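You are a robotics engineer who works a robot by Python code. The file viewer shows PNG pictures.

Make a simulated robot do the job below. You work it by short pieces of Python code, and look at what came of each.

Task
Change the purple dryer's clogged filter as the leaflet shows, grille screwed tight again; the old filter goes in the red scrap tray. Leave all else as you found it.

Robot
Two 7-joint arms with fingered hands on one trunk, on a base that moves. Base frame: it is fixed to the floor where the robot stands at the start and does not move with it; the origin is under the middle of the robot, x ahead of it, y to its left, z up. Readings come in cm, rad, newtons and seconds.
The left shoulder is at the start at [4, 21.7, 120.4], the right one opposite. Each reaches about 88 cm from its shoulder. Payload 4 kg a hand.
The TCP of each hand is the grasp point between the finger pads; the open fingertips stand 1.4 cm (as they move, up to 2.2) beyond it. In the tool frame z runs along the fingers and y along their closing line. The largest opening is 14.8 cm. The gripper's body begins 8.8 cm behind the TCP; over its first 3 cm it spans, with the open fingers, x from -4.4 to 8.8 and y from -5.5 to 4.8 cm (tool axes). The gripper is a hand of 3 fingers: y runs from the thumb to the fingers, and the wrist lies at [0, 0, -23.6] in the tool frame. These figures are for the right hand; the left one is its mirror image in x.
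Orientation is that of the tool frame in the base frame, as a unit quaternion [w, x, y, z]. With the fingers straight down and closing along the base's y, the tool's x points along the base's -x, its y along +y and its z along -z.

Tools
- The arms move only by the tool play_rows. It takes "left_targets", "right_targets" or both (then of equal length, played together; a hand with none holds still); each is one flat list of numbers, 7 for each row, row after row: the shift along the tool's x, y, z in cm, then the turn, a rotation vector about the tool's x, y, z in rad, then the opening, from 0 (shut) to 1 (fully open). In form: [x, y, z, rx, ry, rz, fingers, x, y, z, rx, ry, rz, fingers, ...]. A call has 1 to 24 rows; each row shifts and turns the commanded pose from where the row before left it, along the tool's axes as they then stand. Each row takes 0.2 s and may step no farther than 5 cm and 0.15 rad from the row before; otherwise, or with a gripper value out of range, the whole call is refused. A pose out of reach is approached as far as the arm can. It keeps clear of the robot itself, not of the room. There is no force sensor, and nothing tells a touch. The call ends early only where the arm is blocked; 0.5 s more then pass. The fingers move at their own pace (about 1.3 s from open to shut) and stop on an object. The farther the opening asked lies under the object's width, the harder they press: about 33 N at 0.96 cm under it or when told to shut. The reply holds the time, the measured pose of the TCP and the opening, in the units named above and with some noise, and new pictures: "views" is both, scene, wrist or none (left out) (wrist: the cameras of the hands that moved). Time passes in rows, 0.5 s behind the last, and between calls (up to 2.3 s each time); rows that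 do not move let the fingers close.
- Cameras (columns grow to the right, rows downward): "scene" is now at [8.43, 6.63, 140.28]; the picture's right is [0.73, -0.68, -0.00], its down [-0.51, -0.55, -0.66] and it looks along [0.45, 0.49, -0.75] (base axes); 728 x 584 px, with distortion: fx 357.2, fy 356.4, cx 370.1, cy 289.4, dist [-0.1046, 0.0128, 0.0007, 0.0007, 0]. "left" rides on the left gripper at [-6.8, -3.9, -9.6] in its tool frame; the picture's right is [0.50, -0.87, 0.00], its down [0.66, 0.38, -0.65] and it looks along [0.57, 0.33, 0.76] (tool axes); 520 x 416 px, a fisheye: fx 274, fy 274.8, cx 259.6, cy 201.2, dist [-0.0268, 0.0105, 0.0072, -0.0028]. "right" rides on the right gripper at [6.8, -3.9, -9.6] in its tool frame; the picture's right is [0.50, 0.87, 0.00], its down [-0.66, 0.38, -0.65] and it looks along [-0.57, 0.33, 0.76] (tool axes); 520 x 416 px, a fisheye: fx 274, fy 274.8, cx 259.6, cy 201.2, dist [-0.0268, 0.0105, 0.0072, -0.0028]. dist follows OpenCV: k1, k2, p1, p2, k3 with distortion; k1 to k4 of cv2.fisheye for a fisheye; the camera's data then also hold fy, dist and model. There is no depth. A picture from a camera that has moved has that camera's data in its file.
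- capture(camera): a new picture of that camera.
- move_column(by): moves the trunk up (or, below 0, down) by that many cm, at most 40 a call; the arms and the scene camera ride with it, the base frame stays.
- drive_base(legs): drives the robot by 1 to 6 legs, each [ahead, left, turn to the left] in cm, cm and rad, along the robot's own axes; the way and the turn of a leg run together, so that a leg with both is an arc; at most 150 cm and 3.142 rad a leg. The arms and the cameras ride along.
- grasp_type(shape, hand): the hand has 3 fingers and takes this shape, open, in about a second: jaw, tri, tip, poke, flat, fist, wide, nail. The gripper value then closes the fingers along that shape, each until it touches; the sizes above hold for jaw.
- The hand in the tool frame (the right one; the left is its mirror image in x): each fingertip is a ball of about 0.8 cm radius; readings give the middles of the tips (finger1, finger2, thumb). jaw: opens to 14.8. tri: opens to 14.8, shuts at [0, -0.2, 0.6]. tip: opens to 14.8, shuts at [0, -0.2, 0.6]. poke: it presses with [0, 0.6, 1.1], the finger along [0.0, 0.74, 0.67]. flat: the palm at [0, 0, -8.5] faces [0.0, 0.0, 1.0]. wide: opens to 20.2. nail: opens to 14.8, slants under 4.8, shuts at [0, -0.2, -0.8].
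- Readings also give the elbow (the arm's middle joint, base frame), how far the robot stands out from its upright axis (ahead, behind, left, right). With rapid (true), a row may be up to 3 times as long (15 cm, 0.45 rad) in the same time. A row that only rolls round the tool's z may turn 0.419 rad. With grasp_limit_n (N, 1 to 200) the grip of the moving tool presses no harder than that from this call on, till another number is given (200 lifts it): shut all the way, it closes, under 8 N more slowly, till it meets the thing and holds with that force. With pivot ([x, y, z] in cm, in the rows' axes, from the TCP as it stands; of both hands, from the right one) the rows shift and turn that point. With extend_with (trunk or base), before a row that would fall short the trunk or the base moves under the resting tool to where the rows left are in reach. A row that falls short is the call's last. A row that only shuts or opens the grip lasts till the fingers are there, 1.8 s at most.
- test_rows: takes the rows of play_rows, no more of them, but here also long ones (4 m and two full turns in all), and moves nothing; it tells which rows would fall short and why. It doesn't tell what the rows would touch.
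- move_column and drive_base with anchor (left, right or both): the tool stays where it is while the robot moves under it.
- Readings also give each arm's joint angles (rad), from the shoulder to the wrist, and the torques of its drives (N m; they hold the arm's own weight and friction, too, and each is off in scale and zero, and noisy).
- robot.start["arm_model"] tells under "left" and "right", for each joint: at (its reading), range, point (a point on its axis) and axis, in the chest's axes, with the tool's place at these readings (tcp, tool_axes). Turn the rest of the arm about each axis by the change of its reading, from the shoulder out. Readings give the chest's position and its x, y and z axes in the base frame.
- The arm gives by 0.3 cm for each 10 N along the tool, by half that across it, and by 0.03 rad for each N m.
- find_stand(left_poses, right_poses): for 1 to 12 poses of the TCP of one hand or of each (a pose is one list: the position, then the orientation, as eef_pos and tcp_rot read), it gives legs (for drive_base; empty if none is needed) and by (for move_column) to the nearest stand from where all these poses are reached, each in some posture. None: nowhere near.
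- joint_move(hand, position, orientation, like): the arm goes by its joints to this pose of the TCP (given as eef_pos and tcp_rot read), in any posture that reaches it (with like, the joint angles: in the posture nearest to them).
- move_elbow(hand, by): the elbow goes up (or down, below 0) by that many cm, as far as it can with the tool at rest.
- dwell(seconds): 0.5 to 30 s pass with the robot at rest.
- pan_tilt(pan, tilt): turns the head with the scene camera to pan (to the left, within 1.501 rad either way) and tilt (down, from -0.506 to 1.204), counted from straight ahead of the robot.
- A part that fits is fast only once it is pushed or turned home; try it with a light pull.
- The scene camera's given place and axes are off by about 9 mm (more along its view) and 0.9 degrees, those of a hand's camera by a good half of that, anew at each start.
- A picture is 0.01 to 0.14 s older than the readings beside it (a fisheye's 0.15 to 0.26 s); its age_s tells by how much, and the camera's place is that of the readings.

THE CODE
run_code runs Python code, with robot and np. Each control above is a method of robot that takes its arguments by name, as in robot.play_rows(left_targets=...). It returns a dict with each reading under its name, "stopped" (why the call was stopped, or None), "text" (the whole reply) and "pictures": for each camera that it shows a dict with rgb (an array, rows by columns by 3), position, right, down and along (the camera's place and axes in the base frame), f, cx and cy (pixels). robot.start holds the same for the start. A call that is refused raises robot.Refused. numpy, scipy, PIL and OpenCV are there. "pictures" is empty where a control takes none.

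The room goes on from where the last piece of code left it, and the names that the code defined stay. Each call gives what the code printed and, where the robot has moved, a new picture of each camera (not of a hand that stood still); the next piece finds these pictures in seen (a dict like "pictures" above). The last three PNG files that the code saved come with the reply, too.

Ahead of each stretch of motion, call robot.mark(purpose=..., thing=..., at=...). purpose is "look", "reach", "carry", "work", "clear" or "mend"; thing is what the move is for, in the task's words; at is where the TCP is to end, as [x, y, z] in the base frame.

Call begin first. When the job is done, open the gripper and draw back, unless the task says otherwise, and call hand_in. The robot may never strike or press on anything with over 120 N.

Request:
begin()

```text
The code runs in /workdir/runs/start0.
clock: 0.0
left_eef_pos: [38.82, 46.25, 115.2]
left_tcp_rot: [-0.001, 0.0, 1.0, -0.001]
left_opening: 14.81
left_shape: jaw
left_fingertips: [[-7.07, 4.11, 0.65], [7.04, 4.1, 0.57], [-0.01, -8.11, 0.67]]
left_joint angles: [-0.171, 2.255, 0.11, 1.766, -1.407, 1.628, -1.833]
left_joint torques: [9.02, 10.18, 4.5, -2.47, 0.13, 0.04, -0.07]
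left_elbow: [10.89, 49.78, 143.07]
right_eef_pos: [31.23, 1.7, 115.16]
right_tcp_rot: [0.0, 0.0, 1.0, 0.0]
right_opening: 14.78
right_shape: jaw
right_fingertips: [[7.1, 4.11, 0.58], [-7.17, 4.14, 0.55], [-0.01, -8.19, 0.62]]
right_joint angles: [2.007, 0.19, -1.384, 2.019, -1.717, 1.972, 2.803]
right_joint torques: [12.86, 0.95, 4.48, -1.6, 0.14, -0.06, 0.01]
right_elbow: [36.71, -25.55, 136.37]
trunk travel left (down, up): [-37.5, 13.1]
robot x, y, heading: [0.02, 0.28, -0.003]
stands out: [48.2, 27.6, 57.5, 32.0]
chest position: [0.44, 0.43, 120.35]
chest axes: [[1.0, 0.0, -0.0035], [0.0, 1.0, -0.0018], [0.0035, 0.0018, 1.0]]
head pan, tilt: [0.822, 0.843]
at 0 s; pictures: scene, right, left
```

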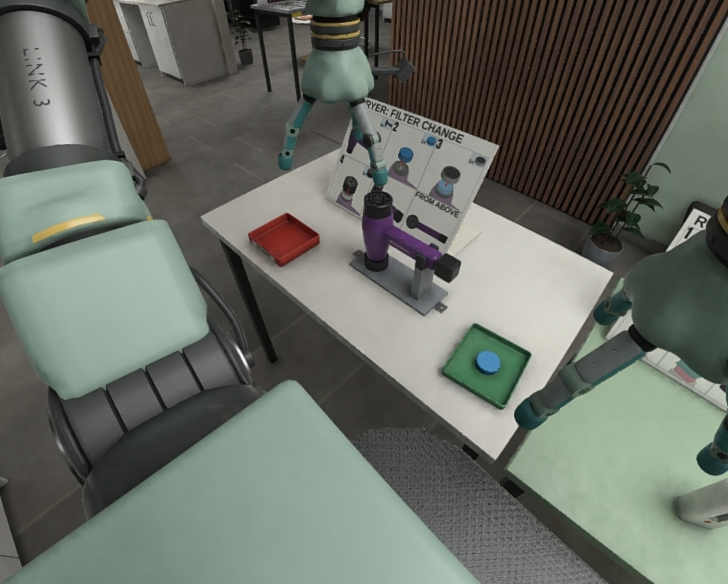

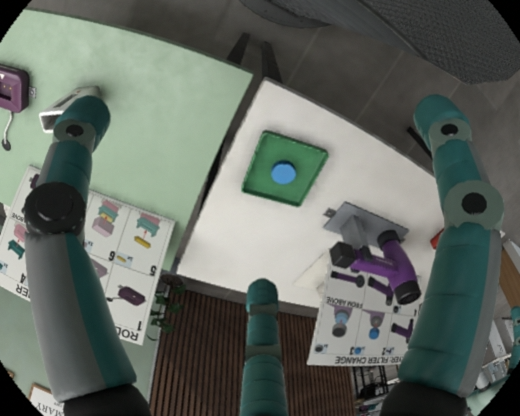

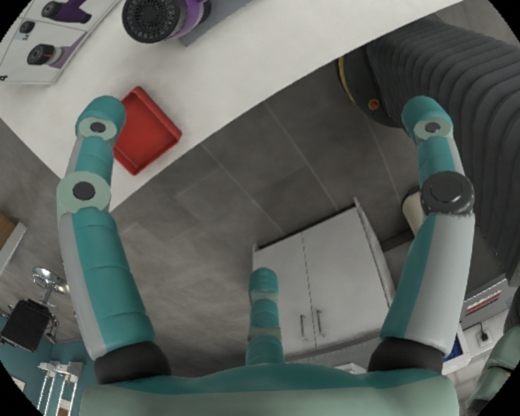

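```python
from PIL import Image
import cv2
print(robot.start.keys())
P=robot.start['pictures']
for k,v in P.items():
    print(k,{a:b for a,b in v.items() if a!='rgb'})
print(robot.start['arm_model'])
def crop(p,box,s,name):
    im=Image.fromarray(p['rgb']).crop(box)
    im=im.resize((int(im.width*s),int(im.height*s)),Image.LANCZOS); im.save(name); return im
crop(P['scene'],(310,80,520,330),4.5,'a.png')
im=crop(P['right'],(290,190,450,380),5,'b.png'); im.rotate(180).save('b.png')
crop(P['left'],(0,0,260,200),4,'c.png')
```

```text
dict_keys(['stopped', 'text', 'clock', 'left_eef_pos', 'left_tcp_rot', 'left_opening', 'left_shape', 'left_fingertips', 'left_joint angles', 'left_joint torques', 'left_elbow', 'right_eef_pos', 'right_tcp_rot', 'right_opening', 'right_shape', 'right_fingertips', 'right_joint angles', 'right_joint torques', 'right_elbow', 'trunk travel left (down, up)', 'robot x, y, heading', 'stands out', 'chest position', 'chest axes', 'head pan, tilt', 'pictures', 'arm_model'])
scene {'position': array([  8.43,   6.63, 140.28]), 'right': array([ 0.7319, -0.6814, -0.0013]), 'down': array([-0.5109, -0.5475, -0.6628]), 'along': array([ 0.4509,  0.4858, -0.7488]), 'f': 357.2, 'cx': 370.1, 'cy': 289.4, 'fy': 356.4, 'dist': array([-0.1046,  0.0128,  0.0007,  0.0007,  0.    ]), 'model': 'radial', 'age_s': 0.04}
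right {'position': array([ 24.48,  -2.22, 124.81]), 'right': array([-5.015e-01,  8.652e-01, -4.000e-04]), 'down': array([0.6553, 0.3802, 0.6526]), 'along': array([ 0.5648,  0.327 , -0.7576]), 'f': 274.0, 'cx': 259.6, 'cy': 201.2, 'fy': 274.8, 'dist': array([-0.0268,  0.0105,  0.0072, -0.0028]), 'model': 'fisheye', 'age_s': 0.201}
left {'position': array([ 45.53,  42.28, 124.85]), 'right': array([-4.994e-01, -8.663e-01,  7.000e-04]), 'down': array([-0.6554,  0.3784,  0.6537]), 'along': array([-0.5666,  0.3259, -0.7568]), 'f': 274.0, 'cx': 259.6, 'cy': 201.2, 'fy': 274.8, 'dist': array([-0.0268,  0.0105,  0.0072, -0.0028]), 'model': 'fisheye', 'age_s': 0.212}
{'left': {'at': [-0.17069, 2.25427, 0.10926, 1.76575, -1.40743, 1.62857, -1.83329], 'range': [[-1.15192, 2.96706], [-0.40143, 2.56563], [-2.56563, 2.56563], [0.03491, 2.51327], [-2.86234, 2.86234], [-2.86234, 2.86234], [-3.00197, 3.00197]], 'point': [[3.57, 14.42, 0.12], [3.57, 21.43, 0.13], [4.73, 29.92, 6.97], [10.4, 49.51, 22.68], [19.78, 49.82, 22.68], [37.82, 45.71, 18.88], [37.85, 45.73, 13.38]], 'axis': [[0.0, -1.0, -0.0018], [0.9861, 0.0003, -0.1664], [-0.1051, -0.7742, -0.6241], [-0.0208, 0.6291, -0.777], [-0.9551, 0.2174, 0.2015], [-0.228, 0.8349, 0.5009], [-0.0062, -0.0026, 1.0]], 'slides': [False, False, False, False, False, False, False], 'tcp': [37.96, 45.77, -4.69], 'tool_axes': [[-1.0, -0.0002, -0.0062], [-0.0002, 1.0, 0.0026], [0.0062, 0.0026, -1.0]]}, 'right': {'at': [2.00661, 0.19094, -1.38317, 2.019, -1.71793, 1.97257, 2.80352], 'range': [[-1.15192, 2.96706], [-0.40143, 2.56563], [-2.56563, 2.56563], [0.03491, 2.51327], [-2.86234, 2.86234], [-2.86234, 2.86234], [-3.00197, 3.00197]], 'point': [[3.57, -14.86, 0.07], [3.57, -21.88, 0.05], [13.31, -23.97, 4.63], [36.3, -25.94, 16.05], [36.11, -16.74, 17.9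], [30.36, 1.23, 18.73], [30.39, 1.25, 13.23]], 'axis': [[0.0, -1.0, -0.0018], [0.4253, 0.0017, -0.905], [0.8886, -0.1905, 0.4172], [-0.4499, -0.1847, 0.8738], [-0.3045, 0.9515, 0.0444], [-0.8143, 0.2885, -0.5036], [0.0053, 0.0031, -1.0]], 'slides': [False, False, False, False, False, False, False], 'tcp': [30.49, 1.3, -4.83], 'tool_axes': [[-1.0, -0.0002, -0.0053], [-0.0003, 1.0, 0.0031], [0.0053, 0.0031, -1.0]]}}
at 0 s; pictures: a.png, b.png, c.png
```

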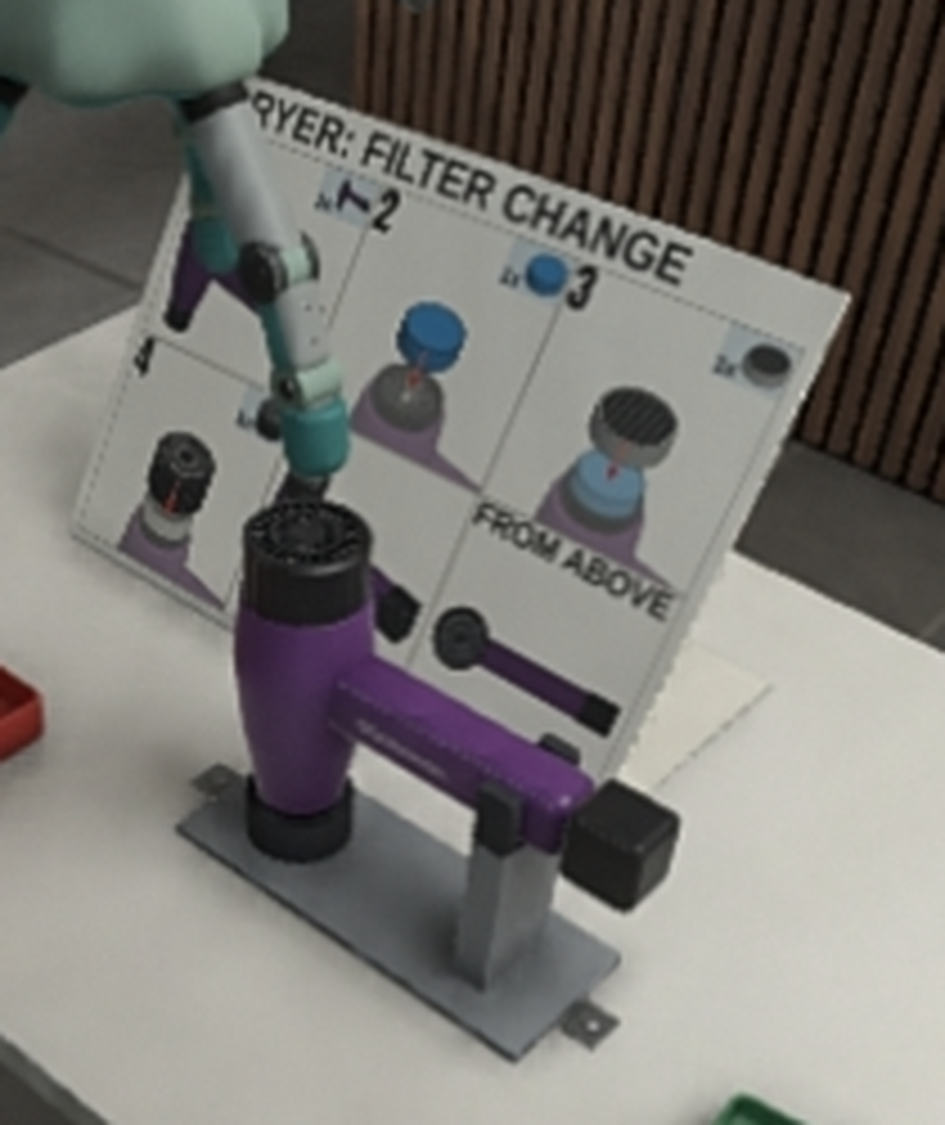

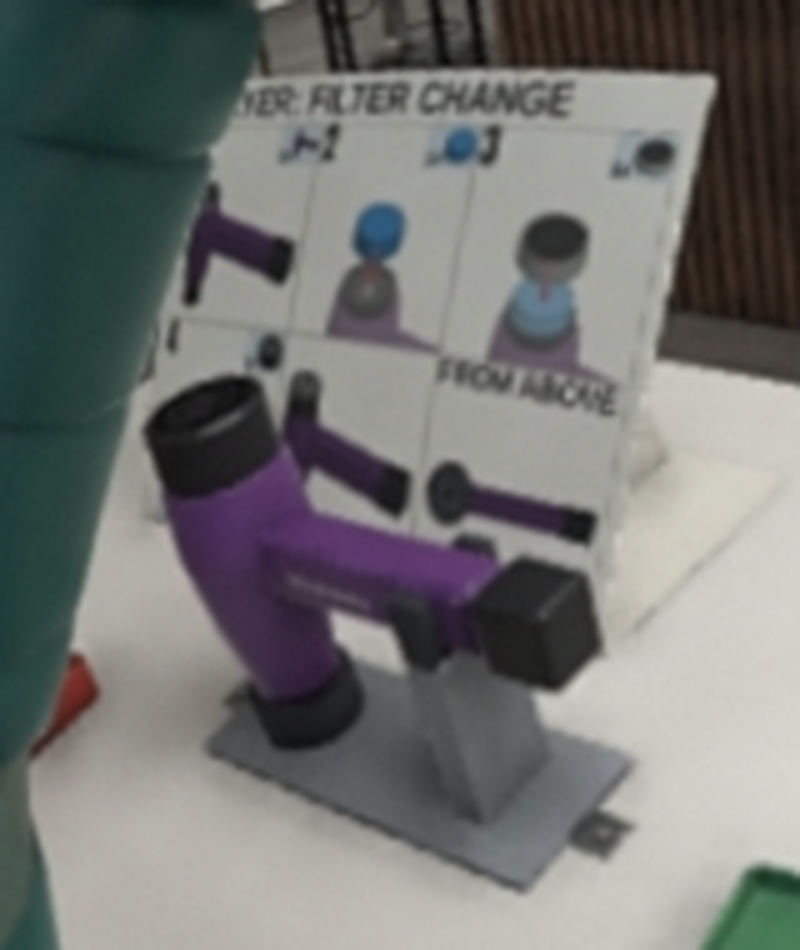

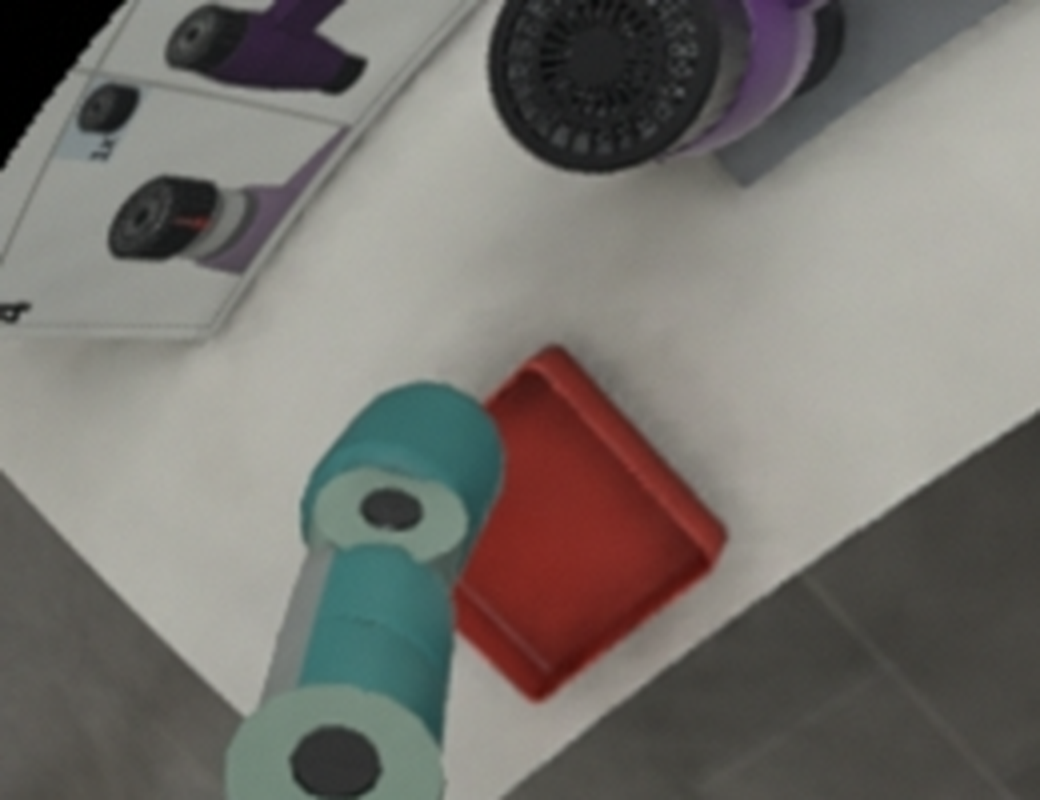

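```python
from scipy.spatial.transform import Rotation as Rot
from scipy.optimize import least_squares
def Kmat(p): return np.array([[p['f'],0,p['cx']],[0,p['fy'],p['cy']],[0,0,1.]])
def Rc(p): return np.array([p['right'],p['down'],p['along']]).T
def ray(p,uv):
    uv=np.array(uv,float).reshape(-1,1,2)
    if p['model']=='fisheye':
        n=cv2.fisheye.undistortPoints(uv,Kmat(p),np.array(p['dist'],float))
    else:
        n=cv2.undistortPointsIter(uv,Kmat(p),np.array(p['dist'],float),None,None,(3,100,1e-9))
    n=n.reshape(-1,2); d=np.c_[n,np.ones(len(n))]@Rc(p).T
    d/=np.linalg.norm(d,axis=1)[:,None]
    return d[0] if len(d)==1 else d
def proj(p,X):
    X=np.array(X,float).reshape(-1,3); c=((X-p['position'])@Rc(p)).reshape(-1,1,3)
    if p['model']=='fisheye':
        u,_=cv2.fisheye.projectPoints(c,np.zeros(3),np.zeros(3),Kmat(p),np.array(p['dist'],float))
    else:
        u,_=cv2.projectPoints(c,np.zeros(3),np.zeros(3),Kmat(p),np.array(p['dist'],float))
    u=u.reshape(-1,2); return u[0] if len(u)==1 else u
def onz(p,uv,z):
    d=ray(p,uv); o=p['position']
    if d.ndim==1: return o+d*(z-o[2])/d[2]
    return o+d*((z-o[2])/d[:,2])[:,None]
def tri(*obs):
    A=np.zeros((3,3));b=np.zeros(3)
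    for p,uv in obs:
        d=ray(p,uv);M=np.eye(3)-np.outer(d,d);A+=M;b+=M@p['position']
    X=np.linalg.solve(A,b)
    return X.round(2),[np.round(proj(p,X)-uv,1) for p,uv in obs]
def avg(cam,n=8):
    ps=[robot.capture(camera=cam)['pictures'][cam] for i in range(n)]
    p=dict(ps[0]); p['rgb']=np.mean([q['rgb'] for q in ps],0).round().astype(np.uint8)
    for k in ['position','right','down','along']: p[k]=np.mean([q[k] for q in ps],0)
    return p
from PIL import ImageDraw
def crop(p,box,s,name,gamma=1.0,grid=10,pts=None,lines=None):
    a=p['rgb']
    if gamma!=1: a=(255*(a/255.)**gamma).astype(np.uint8)
    im=Image.fromarray(a).crop(box)
    im=im.resize((int(im.width*s),int(im.height*s)),Image.BICUBIC)
    d=ImageDraw.Draw(im)
    if grid:
        for x in range((box[0]//grid+1)*grid,box[2],grid):
            X=(x-box[0]+.5)*s; d.line([X,0,X,8],fill='yellow'); d.text((X-8,10),str(x),fill='yellow')
        for y in range((box[1]//grid+1)*grid,box[3],grid):
            Y=(y-box[1]+.5)*s; d.line([0,Y,8,Y],fill='yellow'); d.text((10,Y-5),str(y),fill='yellow')
    if pts is not None:
        for u in np.array(pts).reshape(-1,2):
            X=(u[0]-box[0]+.5)*s;Y=(u[1]-box[1]+.5)*s; d.ellipse([X-1.2,Y-1.2,X+1.2,Y+1.2],fill='lime')
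    im.save(name); return im
S0=avg('scene');R0=avg('right');L0=avg('left')
crop(S0,(330,170,470,330),6,'a.png',0.7)
crop(R0,(310,190,450,330),6,'b.png',0.7)
crop(L0,(100,0,240,100),7,'c.png',0.7)
print(robot.capture(camera='scene')['text'])
```

```text
taken
at 0 s; pictures: a.png, b.png, c.png
```

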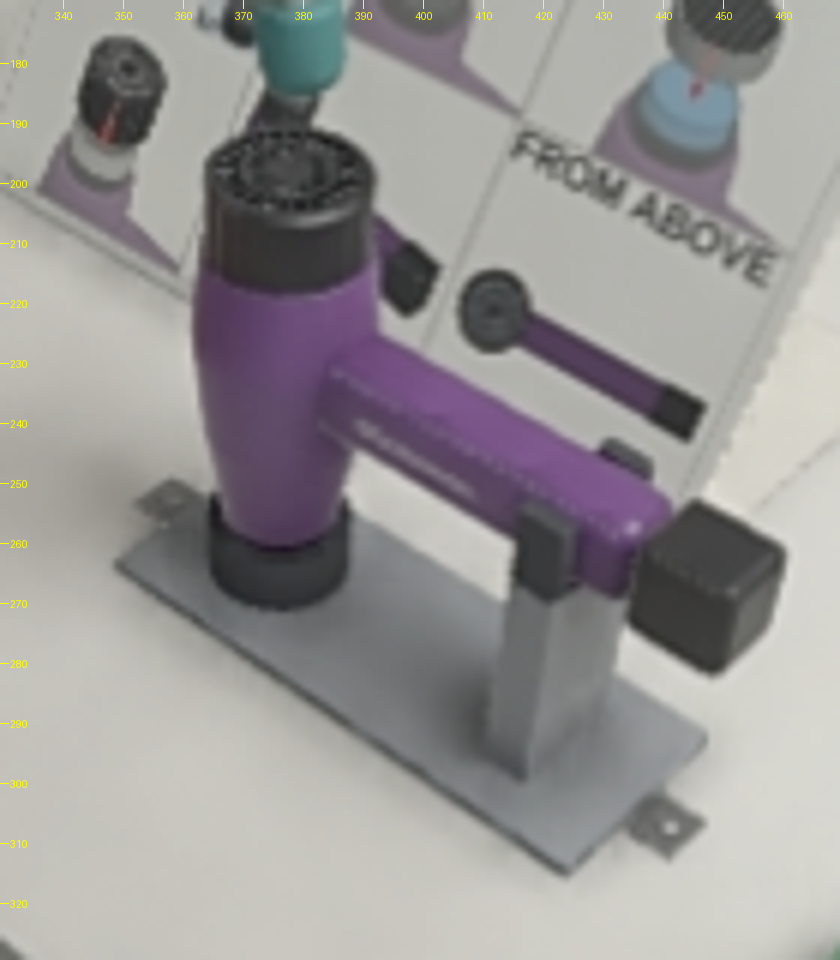

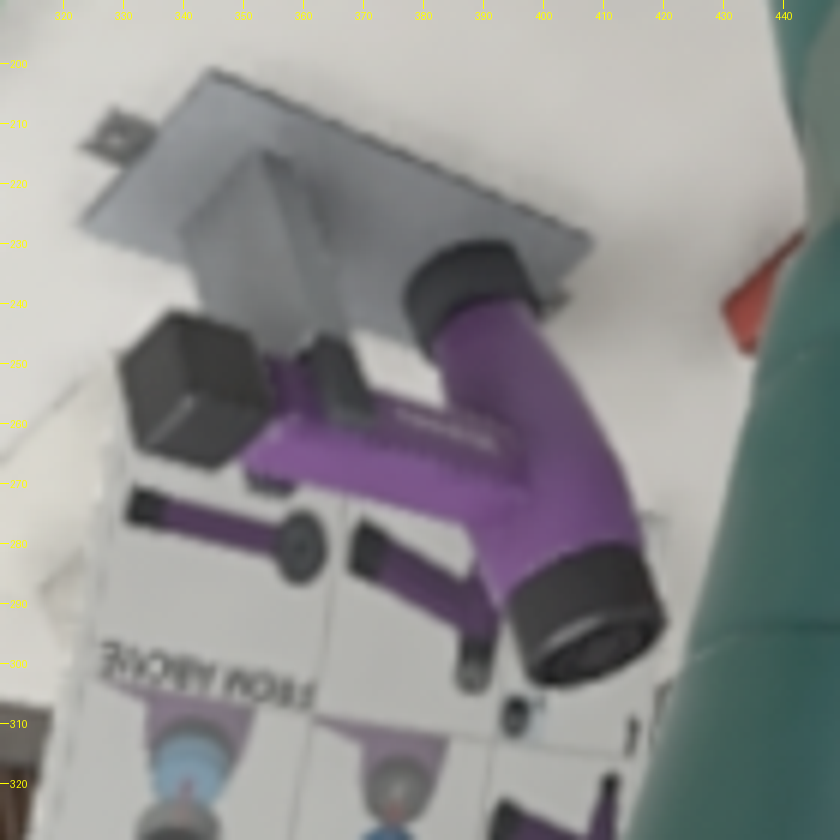

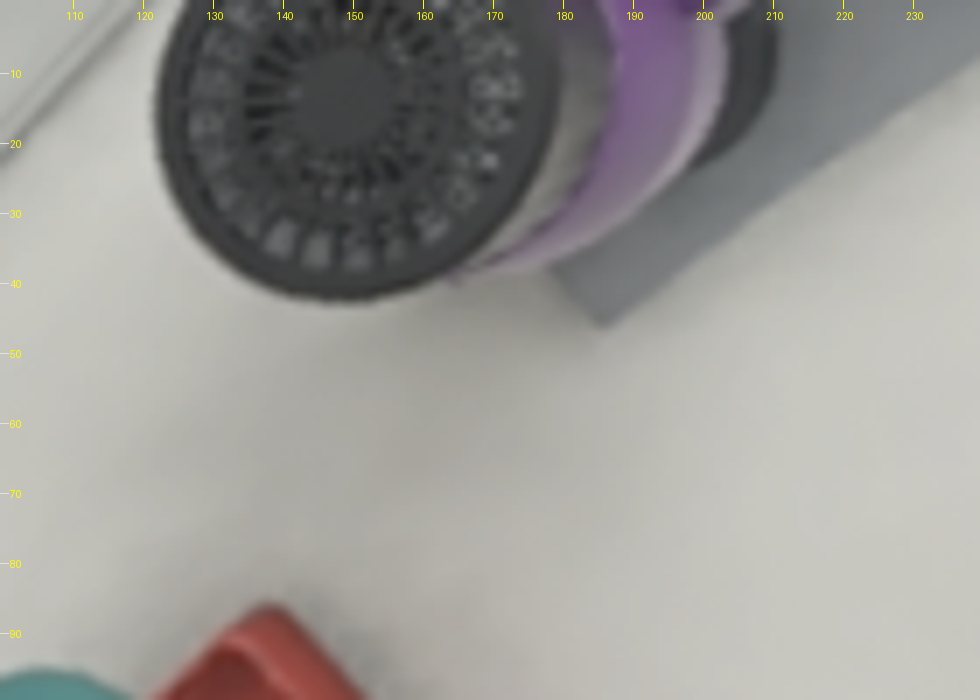

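```python
print('grille top',tri((S0,(377.8,197.8)),(R0,(409.3,297.3)),(L0,(150,14.5))))
print('plate c1',tri((S0,(348.6,263.5)),(R0,(408,229.5)),(L0,(185.5,46))))
print('plate c2',tri((S0,(423.8,315)),(R0,(344.7,201))))
print('plate c3',tri((S0,(447.3,292.5)),(R0,(322.5,226.5))))
print('screw',tri((S0,(441,307.2)),(R0,(329,212.7))))
crop(S0,(430,310,550,420),7,'a.png',0.8)
crop(R0,(230,115,345,220),7,'b.png',0.8)
crop(S0,(190,170,340,290),6,'c.png',0.8)
```

```text
grille top (array([50.52, 50.27, 99.93]), [array([-2. , -2.1]), array([-1.4, -0.6]), array([ 2.8, -1.2])])
plate c1 (array([46.21, 55.18, 80.85]), [array([-0.9, -1.2]), array([-1.3, -0.3]), array([1. , 0.7])])
plate c2 (array([47.11, 31.94, 81.84]), [array([ 0.3, -0.9]), array([ 0.1, -0.9])])
plate c3 (array([55.54, 32.49, 81.91]), [array([ 0.5, -1. ]), array([ 0.3, -1. ])])
screw (array([51.13, 30.68, 82.27]), [array([ 0.6, -1.2]), array([ 0.3, -1.3])])
at 0 s; pictures: a.png, b.png, c.png
```

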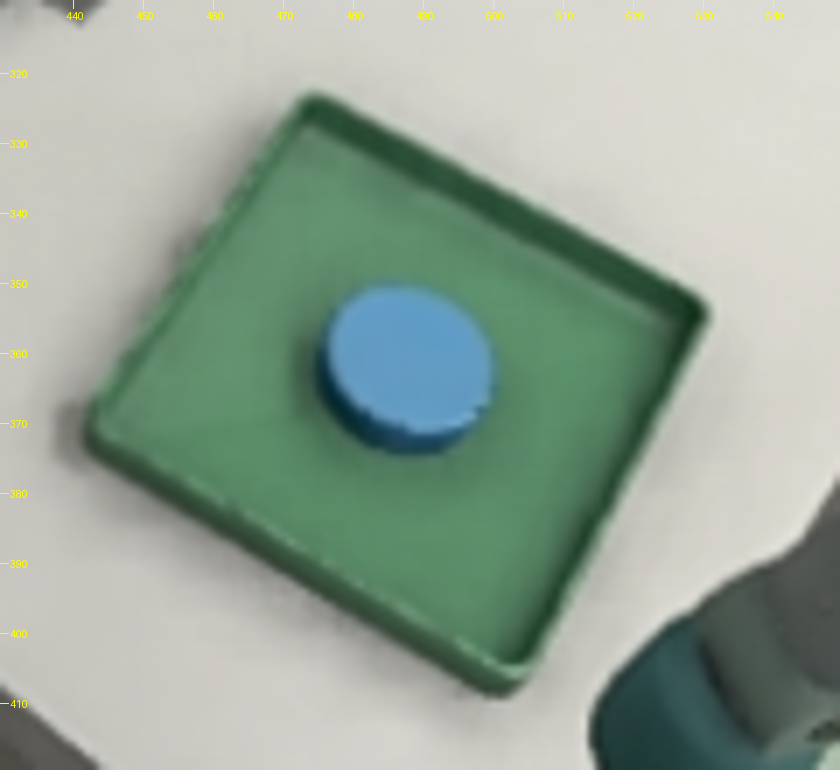

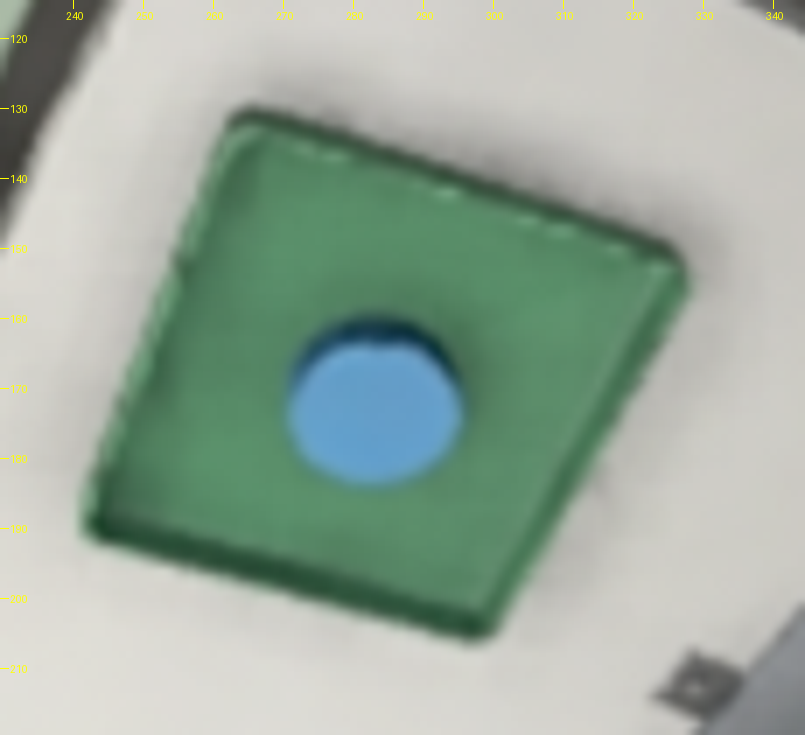

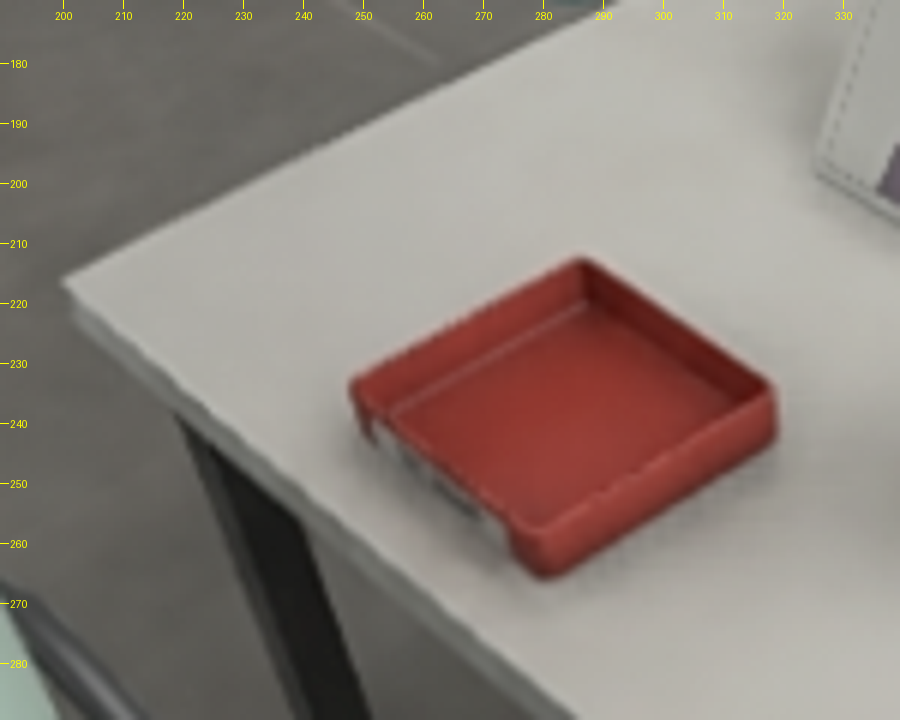

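```python
print('new filter top',tri((S0,(488,360.7)),(R0,(283,173.3))))
print('green c',tri((S0,(474,323.5)),(R0,(298.5,205))),tri((S0,(530,353.5)),(R0,(242,190.5))),tri((S0,(503,405.5)),(R0,(263.5,132.5))),tri((S0,(443,370)),(R0,(326.5,153.5))))
print('leaflet top right',tri((S0,(498.5,145.5)),(R0,(450-713/5-.5,380-75/5-.5))))
print('leaflet bottom left',tri((S0,(325.5,198.3)),(L0,(52.5,84))))
print('red',tri((S0,(318,234)),(L0,(135,92))),tri((S0,(279,258)),(L0,(178,137))),tri((S0,(248.5,233.5)),(L0,(134,172))))
print('table',onz(S0,[(200,216.5),(495,459),(613,272)],81))
crop(L0,(50,70,470,330),2.5,'a.png',0.8,grid=20)
crop(S0,(260,90,420,200),6,'b.png',0.8)
crop(S0,(500,270,728,490),4,'c.png',0.8)
```

```text
new filter top (array([47.71, 16.38, 82.15]), [array([ 0.5, -1.4]), array([ 0.1, -1.5])])
green c (array([52.32, 23.19, 82.83]), [array([ 0.6, -1.3]), array([ 0.3, -1.3])]) (array([55.1 , 11.58, 82.19]), [array([ 0.9, -1.9]), array([ 0.4, -2. ])]) (array([43.12,  9.36, 80.31]), [array([ 0.1, -0.7]), array([-0.1, -0.7])]) (array([40.01, 21.01, 82.  ]), [array([ 0.2, -0.9]), array([ 0. , -0.9])])
leaflet top right (array([ 72.08,  37.76, 108.53]), [array([ 1.7, -1.5]), array([ 1.1, -1.4])])
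leaflet bottom left (array([59.04, 80.81, 80.66]), [array([-1.3, -0.8]), array([ 0.8, -2.1])])
red (array([45.49, 65.69, 83.75]), [array([-0.7, -0.4]), array([ 0.5, -1.1])]) (array([34.1 , 65.49, 82.91]), [array([0.6, 0.3]), array([-0.3,  0.8])]) (array([33.29, 78.34, 83.07]), [array([0.6, 0.5]), array([-0.3,  0.9])])
table [[27.85485212 97.84155827 81.        ]
 [33.9912757   4.89999221 81.        ]
 [91.3420589   8.86077088 81.        ]]
at 0 s; pictures: a.png, b.png, c.png
```

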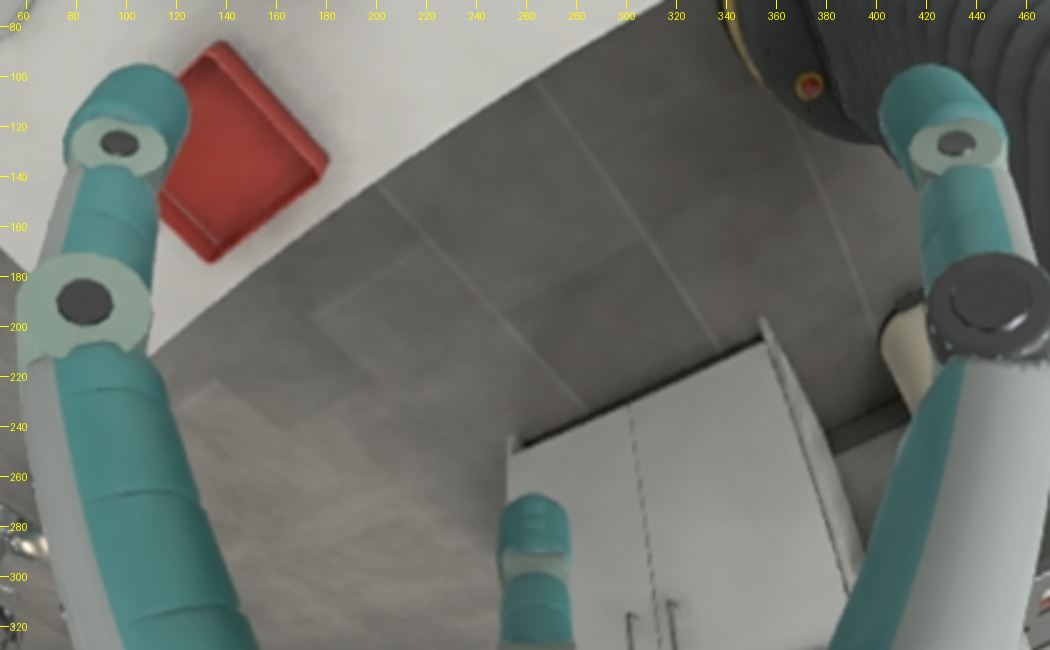

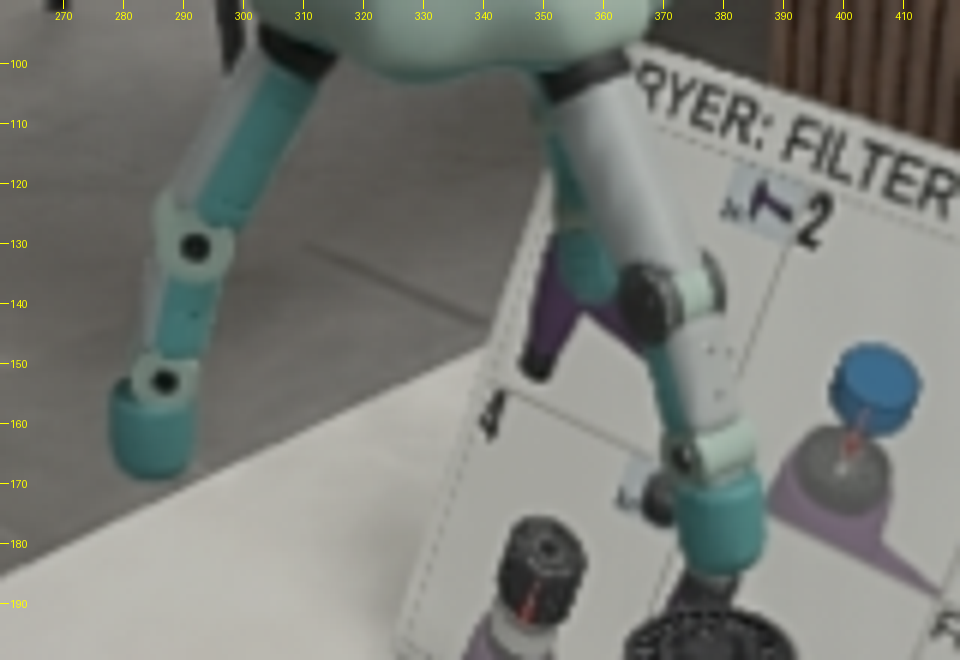

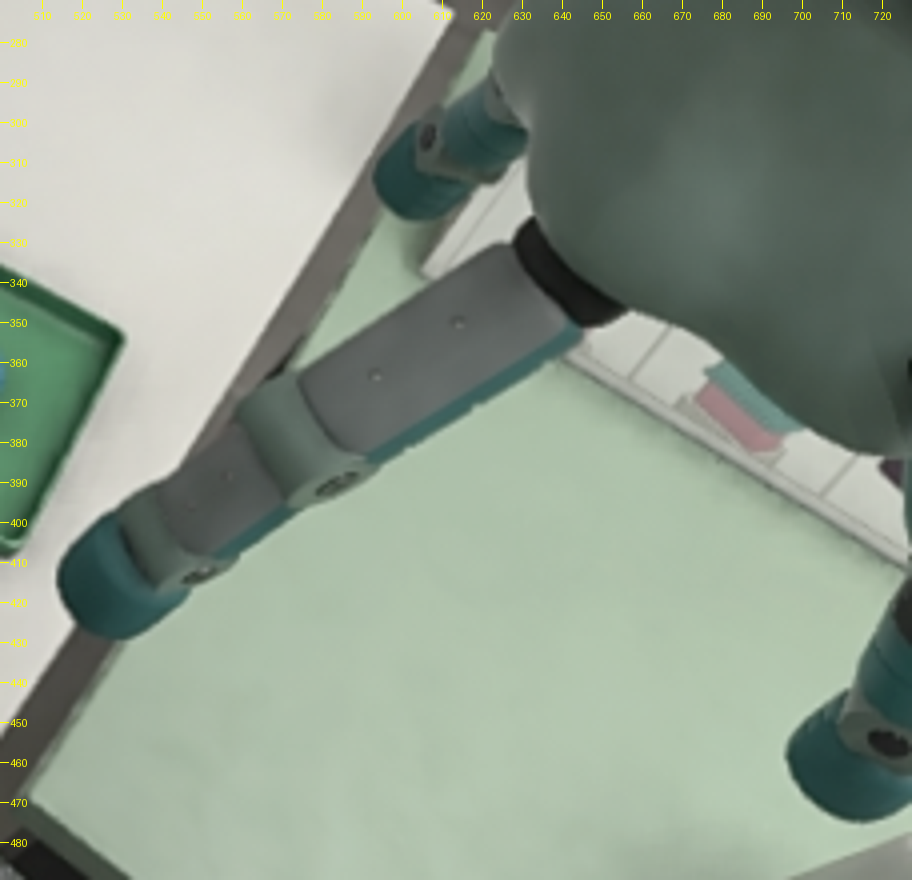

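```python
def q2R(q): return Rot.from_quat([q[1],q[2],q[3],q[0]]).as_matrix()
def R2q(R):
    q=Rot.from_matrix(R).as_quat(); return [q[3],q[0],q[1],q[2]]
RD=np.diag([-1.,1,-1])
def Rz(a): return Rot.from_rotvec([0,0,a]).as_matrix()
def Rdown(yaw): return Rz(yaw)@RD
cmd={'p':np.array(robot.start['left_eef_pos']),'yaw':0.0,'g':1.0}
last=robot.start
def mkrows(states,c=None):
    c=dict(c or cmd); rows=[]
    for p,yaw,g in states:
        R=Rdown(c['yaw']); d=R.T@(np.array(p)-c['p'])
        rows+= [float(d[0]),float(d[1]),float(d[2]),0.,0.,float(-(yaw-c['yaw'])),float(np.clip(g,0,1))]
        c={'p':np.array(p,float),'yaw':yaw,'g':g}
    return rows,c
def line(p,yaw=None,g=None,n=None,c=None,vmax=4.0):
    c=c or cmd; p=np.array(p,float)
    yaw=c['yaw'] if yaw is None else yaw; g=c['g'] if g is None else g
    if n is None: n=int(np.ceil(max(np.linalg.norm(p-c['p'])/vmax*1.3,abs(yaw-c['yaw'])/0.145*1.3,1)))
    t=np.arange(1,n+1)/n; s=0.5*t+0.5*(3*t**2-2*t**3)
    return [(c['p']+(p-c['p'])*k,c['yaw']+(yaw-c['yaw'])*k,c['g']+(g-c['g'])*k) for k in s]
def show(r):
    R=q2R(r['left_tcp_rot']); M=R@RD.T
    print('t',r['clock'],'stop',r['stopped'],'pos',r['left_eef_pos'],'cmd',cmd['p'].round(2),'yaw %.3f cmd %.3f'%(np.arctan2(M[1,0],M[0,0]),(cmd['yaw']+np.pi)%(2*np.pi)-np.pi),'z',R[:,2].round(3),'open',r['left_opening'])
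    print('  tips',r['left_fingertips'],'rad',[round(float(np.hypot(t[0],t[1])),2) for t in r['left_fingertips']])
    print('  q',r['left_joint angles'],'tau',r['left_joint torques'])
log=[]
def play(states,quiet=False,**kw):
    global last,cmd
    for i in range(0,len(states),24):
        rows,c=mkrows(states[i:i+24])
        r=robot.play_rows(left_targets=rows,**kw); cmd=c; last=r; log.append(r)
        if not quiet: show(r)
        if r['stopped']: print(r['text']); break
    return r
AM=robot.start['arm_model']['left']
def fk(q,st=None):
    st=st or last
    T=np.eye(4); axes=[];pts=[]
    for i in range(7):
        a=np.array(AM['axis'][i]);a=a/np.linalg.norm(a);pt=np.array(AM['point'][i])
        axes.append(T[:3,:3]@a);pts.append(T[:3,:3]@pt+T[:3,3])
        R=Rot.from_rotvec(a*(q[i]-AM['at'][i])).as_matrix();M=np.eye(4);M[:3,:3]=R;M[:3,3]=pt-R@pt;T=T@M
    C=np.array(st['chest axes']).T;o=np.array(st['chest position'])
    p=o+C@(T[:3,:3]@AM['tcp']+T[:3,3]);R=C@T[:3,:3]@np.array(AM['tool_axes']).T
    return p,R,np.array(axes)@C.T,np.array(pts)@C.T+o
def ik(p,R,q0):
    q0=np.array(q0)
    def f(q):
        a,b,_,_=fk(q); return np.r_[a-p,30*Rot.from_matrix(b@R.T).as_rotvec(),0.1*(q-q0)]
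    s=least_squares(f,q0); return s.x.round(2),np.abs(s.fun[:6]).max().round(2)
q0=last['left_joint angles']
for p in [(50.5,50.3,107),(50.5,50.3,98),(48,16.5,82),(39.5,72,84),(38,45,83),(38,33,83)]:
    print(p,ik(np.array(p),Rdown(0),q0))
st=line((50.5,50.3,107),-0.9,0.65)
rows,c=mkrows(st);print(len(st),robot.test_rows(left_targets=rows)['text'])
rows+= [0,0,8,0,0,0,.6, 0,0,0,0,0,-2.7,.6,0,0,0,0,0,-2.7,.6]
print(robot.test_rows(left_targets=rows)['text'])
```

```text
(50.5, 50.3, 107) (array([-0.74,  2.33,  0.3 ,  1.28, -1.28,  1.48, -2.01]), np.float64(0.0))
(50.5, 50.3, 98) (array([-0.91,  2.28,  0.34,  1.33, -1.27,  1.26, -1.88]), np.float64(0.0))
(48, 16.5, 82) (array([-1.33,  2.79,  0.64,  1.73, -1.63,  0.83, -0.59]), np.float64(0.0))
(39.5, 72, 84) (array([ 0.87,  1.16, -0.75,  0.67, -2.4 ,  1.76, -2.7 ]), np.float64(0.0))
(38, 45, 83) (array([-1.04,  2.06,  0.29,  1.88, -1.78,  0.86, -1.17]), np.float64(0.0))
(38, 33, 83) (array([-1.22,  2.23,  0.53,  2.08, -2.02,  0.95, -0.68]), np.float64(0.0))
9 every row is in reach
left fingertips at the last pose, as now bent (base frame): [[57.9, 47.1, 106.5], [49.1, 58.2, 106.5], [43.9, 45.0, 106.5]]
every row is in reach
left fingertips at the last pose, as now bent (base frame): [[52.8, 42.3, 98.5], [55.8, 56.2, 98.5], [42.3, 51.8, 98.5]]
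at 0 s; pictures: scene
```

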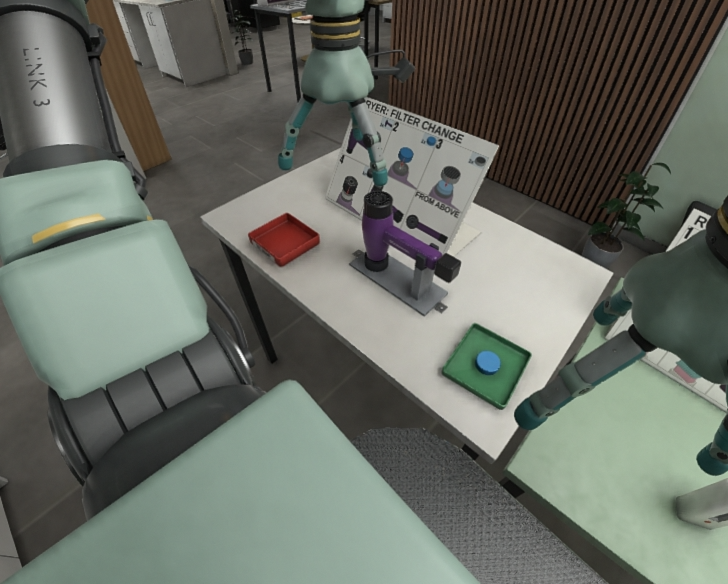

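```python
def testpath(wps):
    rows,c=mkrows([(np.array(p,float),y,0.5) for p,y in wps]); 
    return robot.test_rows(left_targets=rows)['text']
base=[((50.5,50.3,107),-0.7),((50.5,50.3,98),-0.7),((50.5,50.3,98),2.0),((50.5,50.3,106),2.0)]
for tgt in [(48,16.5,82),(39.5,72,83),(38,50,82),(38,36,82)]:
    print(tgt,testpath(base+[((tgt[0],tgt[1],103),1.5),(tgt,1.5)]))
```

```text
(48, 16.5, 82) left hand would fall short: row 6 (row 6: joint 1, 2 at its end (1 is at the shoulder); short by 17.9 cm and 0.0 rad; another posture of the arm reaches the last pose; with extend_with the robot looks for a place from which the rows are in reach)
left fingertips at the last pose, as now bent (base frame): [[44.2, 23.7, 81.5], [43.2, 9.5, 81.5], [56.0, 15.8, 81.5]]
(39.5, 72, 83) left hand would fall short: row 6 (row 6: joint 1 at its end (1 is at the shoulder); short by 6.5 cm and 0.0 rad; another posture of the arm reaches the last pose; with extend_with the robot looks for a place from which the rows are in reach)
left fingertips at the last pose, as now bent (base frame): [[35.7, 79.2, 82.5], [34.7, 65.0, 82.5], [47.5, 71.2, 82.5]]
(38, 50, 82) every row is in reach
left fingertips at the last pose, as now bent (base frame): [[34.2, 57.2, 81.5], [33.2, 43.0, 81.5], [46.0, 49.2, 81.5]]
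(38, 36, 82) every row is in reach
left fingertips at the last pose, as now bent (base frame): [[34.2, 43.2, 81.5], [33.2, 29.0, 81.5], [46.0, 35.2, 81.5]]
at 0 s; pictures: scene
```

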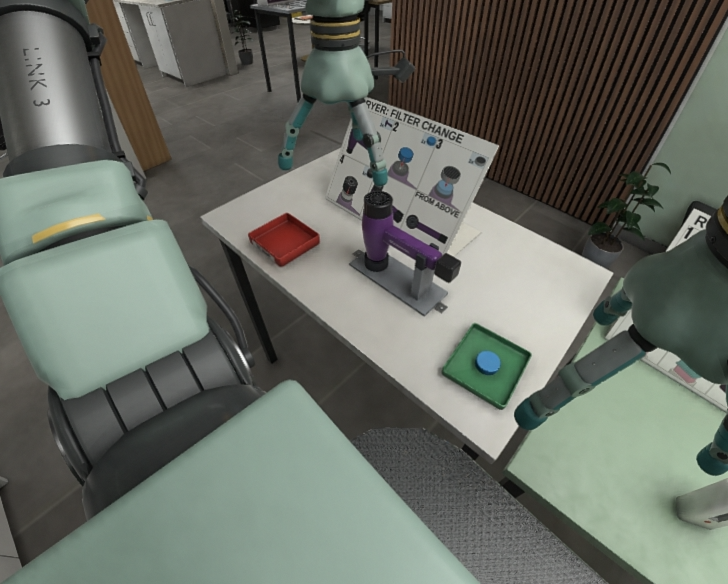

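```python
lo,hi=np.array(AM['range']).T
def ikb(p,R,q0,w=0.1):
    q0=np.clip(np.array(q0),lo+1e-3,hi-1e-3)
    def f(q):
        a,b,_,_=fk(q); return np.r_[a-p,30*Rot.from_matrix(b@R.T).as_rotvec(),w*(q-q0)]
    s=least_squares(f,q0,bounds=(lo,hi)); return s.x.round(2),np.abs(s.fun[:6]).max().round(2)
for q0 in [(1.5,1.0,-1.3,1.3,-1.7,1.7,0),(1.8,.7,-1.4,1.3,-1.7,1.9,0),(1.2,1.0,-1.0,1.3,-2,2.1,0)]:
    q=np.array(q0);print()
    for p in [(50.5,50.3,110),(50.5,50.3,98),(38,50,82),(39.5,72,95),(39.5,72,84),(45,30,104),(48,16.5,95),(48,16.5,82)]:
        q,e=ikb(np.array(p),Rdown(2.0),q);print(p,q,e,fk(q)[3][3].round(0))
```

```text
(50.5, 50.3, 110) [ 1.97  1.05 -1.79  1.24 -2.2   2.2  -0.17] 0.0 [ 23.  52. 128.]
(50.5, 50.3, 98) [ 1.68  1.11 -1.71  1.33 -2.11  1.88  0.05] 0.0 [ 23.  53. 122.]
(38, 50, 82) [ 1.35  1.37 -1.8   1.74 -2.08  1.35  0.45] 0.0 [ 14.  57. 118.]
(39.5, 72, 95) [ 1.66  1.3  -1.81  0.82 -2.    1.78 -0.61] 0.0 [ 17.  56. 121.]
(39.5, 72, 84) [ 1.29  1.21 -1.72  0.67 -1.73  1.48 -0.58] 0.0 [ 19.  55. 116.]
(45, 30, 104) [ 1.77  0.98 -1.6   1.92 -2.1   2.03  0.69] 0.0 [ 26.  51. 125.]
(48, 16.5, 95) [ 1.53  0.64 -1.57  1.84 -2.22  1.89  1.02] 0.0 [ 35.  41. 119.]
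(48, 16.5, 82) [ 1.28  0.61 -1.62  1.73 -2.35  1.68  1.08] 0.0 [ 34.  40. 111.]

(50.5, 50.3, 110) [ 2.01  1.05 -1.86  1.24 -2.15  2.16 -0.15] 0.0 [ 23.  52. 128.]
(50.5, 50.3, 98) [ 1.73  1.11 -1.78  1.33 -2.07  1.84  0.06] 0.0 [ 23.  53. 123.]
(38, 50, 82) [ 1.4   1.37 -1.87  1.74 -2.06  1.33  0.46] 0.0 [ 14.  57. 118.]
(39.5, 72, 95) [ 1.7   1.3  -1.87  0.82 -1.97  1.76 -0.61] 0.0 [ 17.  56. 121.]
(39.5, 72, 84) [ 1.32  1.21 -1.78  0.67 -1.69  1.46 -0.57] 0.0 [ 19.  55. 116.]
(45, 30, 104) [ 1.81  0.98 -1.66  1.92 -2.07  1.99  0.71] 0.0 [ 26.  51. 126.]
(48, 16.5, 95) [ 1.56  0.64 -1.61  1.84 -2.18  1.85  1.04] 0.0 [ 35.  41. 120.]
(48, 16.5, 82) [ 1.31  0.61 -1.66  1.73 -2.32  1.64  1.1 ] 0.0 [ 35.  40. 112.]

(50.5, 50.3, 110) [ 1.78  1.06 -1.47  1.24 -2.48  2.4  -0.3 ] 0.0 [ 24.  52. 125.]
(50.5, 50.3, 98) [ 1.44  1.11 -1.33  1.33 -2.36  2.07 -0.06] 0.0 [ 23.  53. 119.]
(38, 50, 82) [ 1.02  1.37 -1.4   1.74 -2.16  1.45  0.4 ] 0.0 [ 13.  57. 116.]
(39.5, 72, 95) [ 1.44  1.31 -1.45  0.82 -2.2   1.88 -0.66] 0.0 [ 16.  56. 119.]
(39.5, 72, 84) [ 1.12  1.21 -1.36  0.67 -1.97  1.57 -0.6 ] 0.0 [ 18.  55. 114.]
(45, 30, 104) [ 1.57  0.97 -1.33  1.92 -2.3   2.26  0.57] 0.0 [ 27.  50. 121.]
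(48, 16.5, 95) [ 1.36  0.62 -1.33  1.84 -2.45  2.15  0.87] 0.0 [ 35.  41. 115.]
(48, 16.5, 82) [ 1.11  0.6  -1.36  1.73 -2.57  1.91  0.91] 0.0 [ 33.  40. 107.]
at 0 s; pictures: none, as the robot has not moved
```

```python
qa=np.array(last['left_joint angles'])
for seed in [(2.0,1.05,-1.86,1.24,-2.15,2.16,-2.8),(2.3,1.1,-2.3,1.24,-1.8,1.9,-2.7)]:
    qb,e=ikb(np.array((50.5,50.3,109)),Rdown(-0.7),seed);print(qb,e)
    for t in np.linspace(0,1,11):
        p,R,_,pts=fk(qa+(qb-qa)*t);print(round(t,1),p.round(1),R[:,2].round(2),pts[3].round(0))
```

```text
[ 1.99  1.06 -1.85  1.25 -2.14  2.13 -2.83] 0.0
0.0 [ 38.4  46.2 115.5] [ 0.  0. -1.] [ 11.  50. 143.]
0.1 [ 35.5  52.2 115.1] [ 0.06 -0.05 -1.  ] [  6.  53. 140.]
0.2 [ 33.1  56.2 112.7] [ 0.1  -0.11 -0.99] [  3.  55. 136.]
0.3 [ 31.9  58.3 109.1] [ 0.13 -0.19 -0.97] [  2.  57. 131.]
0.4 [ 32.3  58.4 105.1] [ 0.13 -0.27 -0.95] [  2.  58. 126.]
0.5 [ 34.2  57.3 101.8] [ 0.11 -0.33 -0.94] [  5.  58. 123.]
0.6 [37.2 55.3 99.7] [ 0.07 -0.36 -0.93] [  8.  58. 120.]
0.7 [40.7 53.1 99.2] [ 0.03 -0.34 -0.94] [ 12.  58. 119.]
0.8 [ 44.4  51.3 100.6] [-0.   -0.28 -0.96] [ 17.  56. 121.]
0.9 [ 47.8  50.3 103.8] [-0.02 -0.16 -0.99] [ 20.  54. 124.]
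1.0 [ 50.4  50.5 109. ] [-0. -0. -1.] [ 23.  52. 128.]
[ 2.23  0.99 -2.29  1.25 -1.8   1.87 -2.74] 0.0
0.0 [ 38.4  46.2 115.5] [ 0.  0. -1.] [ 11.  50. 143.]
0.1 [ 35.2  52.3 114.5] [ 0.07 -0.08 -0.99] [  6.  53. 140.]
0.2 [ 32.7  56.  111.2] [ 0.12 -0.18 -0.98] [  2.  56. 135.]
0.3 [ 31.8  57.2 106.7] [ 0.15 -0.28 -0.95] [  1.  57. 130.]
0.4 [ 32.8  56.3 102.3] [ 0.14 -0.38 -0.91] [  2.  58. 125.]
0.5 [35.3 54.  98.8] [ 0.11 -0.45 -0.89] [  5.  58. 121.]
0.6 [38.7 51.2 96.9] [ 0.06 -0.47 -0.88] [ 10.  58. 119.]
0.7 [42.3 48.8 96.9] [ 0.01 -0.44 -0.9 ] [ 14.  57. 120.]
0.8 [45.8 47.6 98.9] [-0.02 -0.34 -0.94] [ 18.  56. 122.]
0.9 [ 48.7  48.1 102.9] [-0.02 -0.19 -0.98] [ 21.  54. 127.]
1.0 [ 50.6  50.4 109.2] [ 0.01  0.   -1.  ] [ 23.  51. 132.]
at 0 s; pictures: none, as the robot has not moved
```

```python
tp=np.array((50.5,50.3,114.));qb,e=ikb(tp,Rdown(-0.6),(2.0,1.05,-1.75,1.24,-2.25,2.25,-2.8));print(qb,e)
robot.mark(purpose='reach',thing="dryer's grille",at=[50.5,50.3,98.0])
r=robot.joint_move(hand='left',position=tp.tolist(),orientation=[float(x) for x in R2q(Rdown(-0.6))],like=[float(x) for x in qb])
cmd={'p':tp,'yaw':-0.6,'g':1.0};last=r;show(r);print(r['text'])
```

```text
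[ 2.05  1.01 -1.8   1.17 -2.26  2.32 -2.87] 0.0
t 5.9 stop None pos [50.37, 50.14, 113.98] cmd [ 50.5  50.3 114. ] yaw -0.599 cmd -0.600 z [-0.003 -0.003 -1.   ] open 14.81
  tips [[-7.07, 4.11, 0.65], [7.04, 4.1, 0.57], [-0.01, -8.11, 0.67]] rad [8.18, 8.15, 8.11]
  q [2.08, 1.019, -1.822, 1.187, -2.258, 2.332, -2.876] tau [14.81, -5.51, 5.4, -0.76, 0.17, 0.04, 0.0]
clock: 5.9
left_eef_pos: [50.37, 50.14, 113.98]
left_tcp_rot: [-0.001, 0.295, 0.955, -0.002]
left_opening: 14.81
left_shape: jaw
left_fingertips: [[-7.07, 4.11, 0.65], [7.04, 4.1, 0.57], [-0.01, -8.11, 0.67]]
left_joint angles: [2.08, 1.019, -1.822, 1.187, -2.258, 2.332, -2.876]
left_joint torques: [14.81, -5.51, 5.4, -0.76, 0.17, 0.04, 0.0]
left_elbow: [23.15, 51.32, 130.09]
right_eef_pos: [31.22, 1.67, 115.15]
right_tcp_rot: [-0.001, 0.0, 1.0, -0.001]
right_opening: 14.78
right_shape: jaw
right_fingertips: [[7.1, 4.11, 0.58], [-7.17, 4.14, 0.55], [-0.01, -8.19, 0.62]]
right_joint angles: [2.012, 0.192, -1.379, 2.016, -1.712, 1.977, 2.8]
right_joint torques: [12.77, 1.33, 4.44, -1.59, 0.14, -0.08, 0.0]
right_elbow: [36.68, -25.71, 136.24]
trunk travel left (down, up): [-37.5, 13.1]
robot x, y, heading: [0.02, 0.28, -0.003]
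stands out: [59.6, 27.6, 58.8, 32.0]
chest position: [0.5, 0.2, 119.97]
chest axes: [[1.0, 0.0, -0.0041], [0.0, 1.0, -0.0019], [0.0041, 0.0019, 1.0]]
head pan, tilt: [0.822, 0.843]
at 6 s; pictures: scene, left
```

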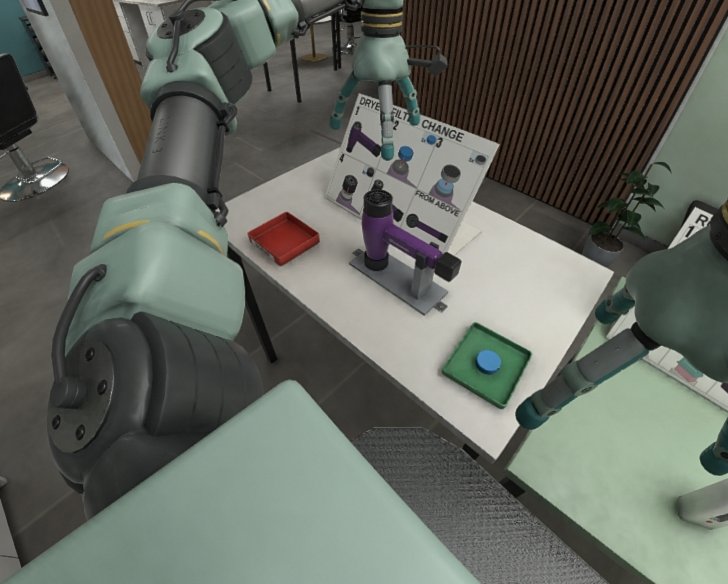

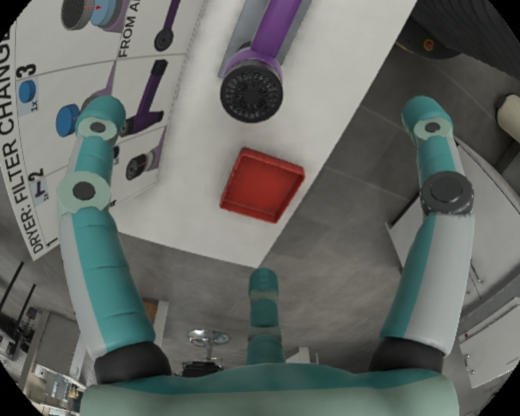

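```python
S1=avg('scene');L1=avg('left');st1=last
crop(S1,(320,85,510,260),5.5,'a.png',0.8,grid=0)
crop(L1,(200,30,310,140),8,'b.png',0.6)
im=crop(L1,(0,0,220,270),4,'c.png',0.8,grid=0);im.rotate(-90,expand=True).save('c.png')
print(L1['position'],S1['position'])
```

```text
[ 53.95  43.29 123.58] [  8.51   6.65 139.97]
at 6 s; pictures: a.png, b.png, c.png
```

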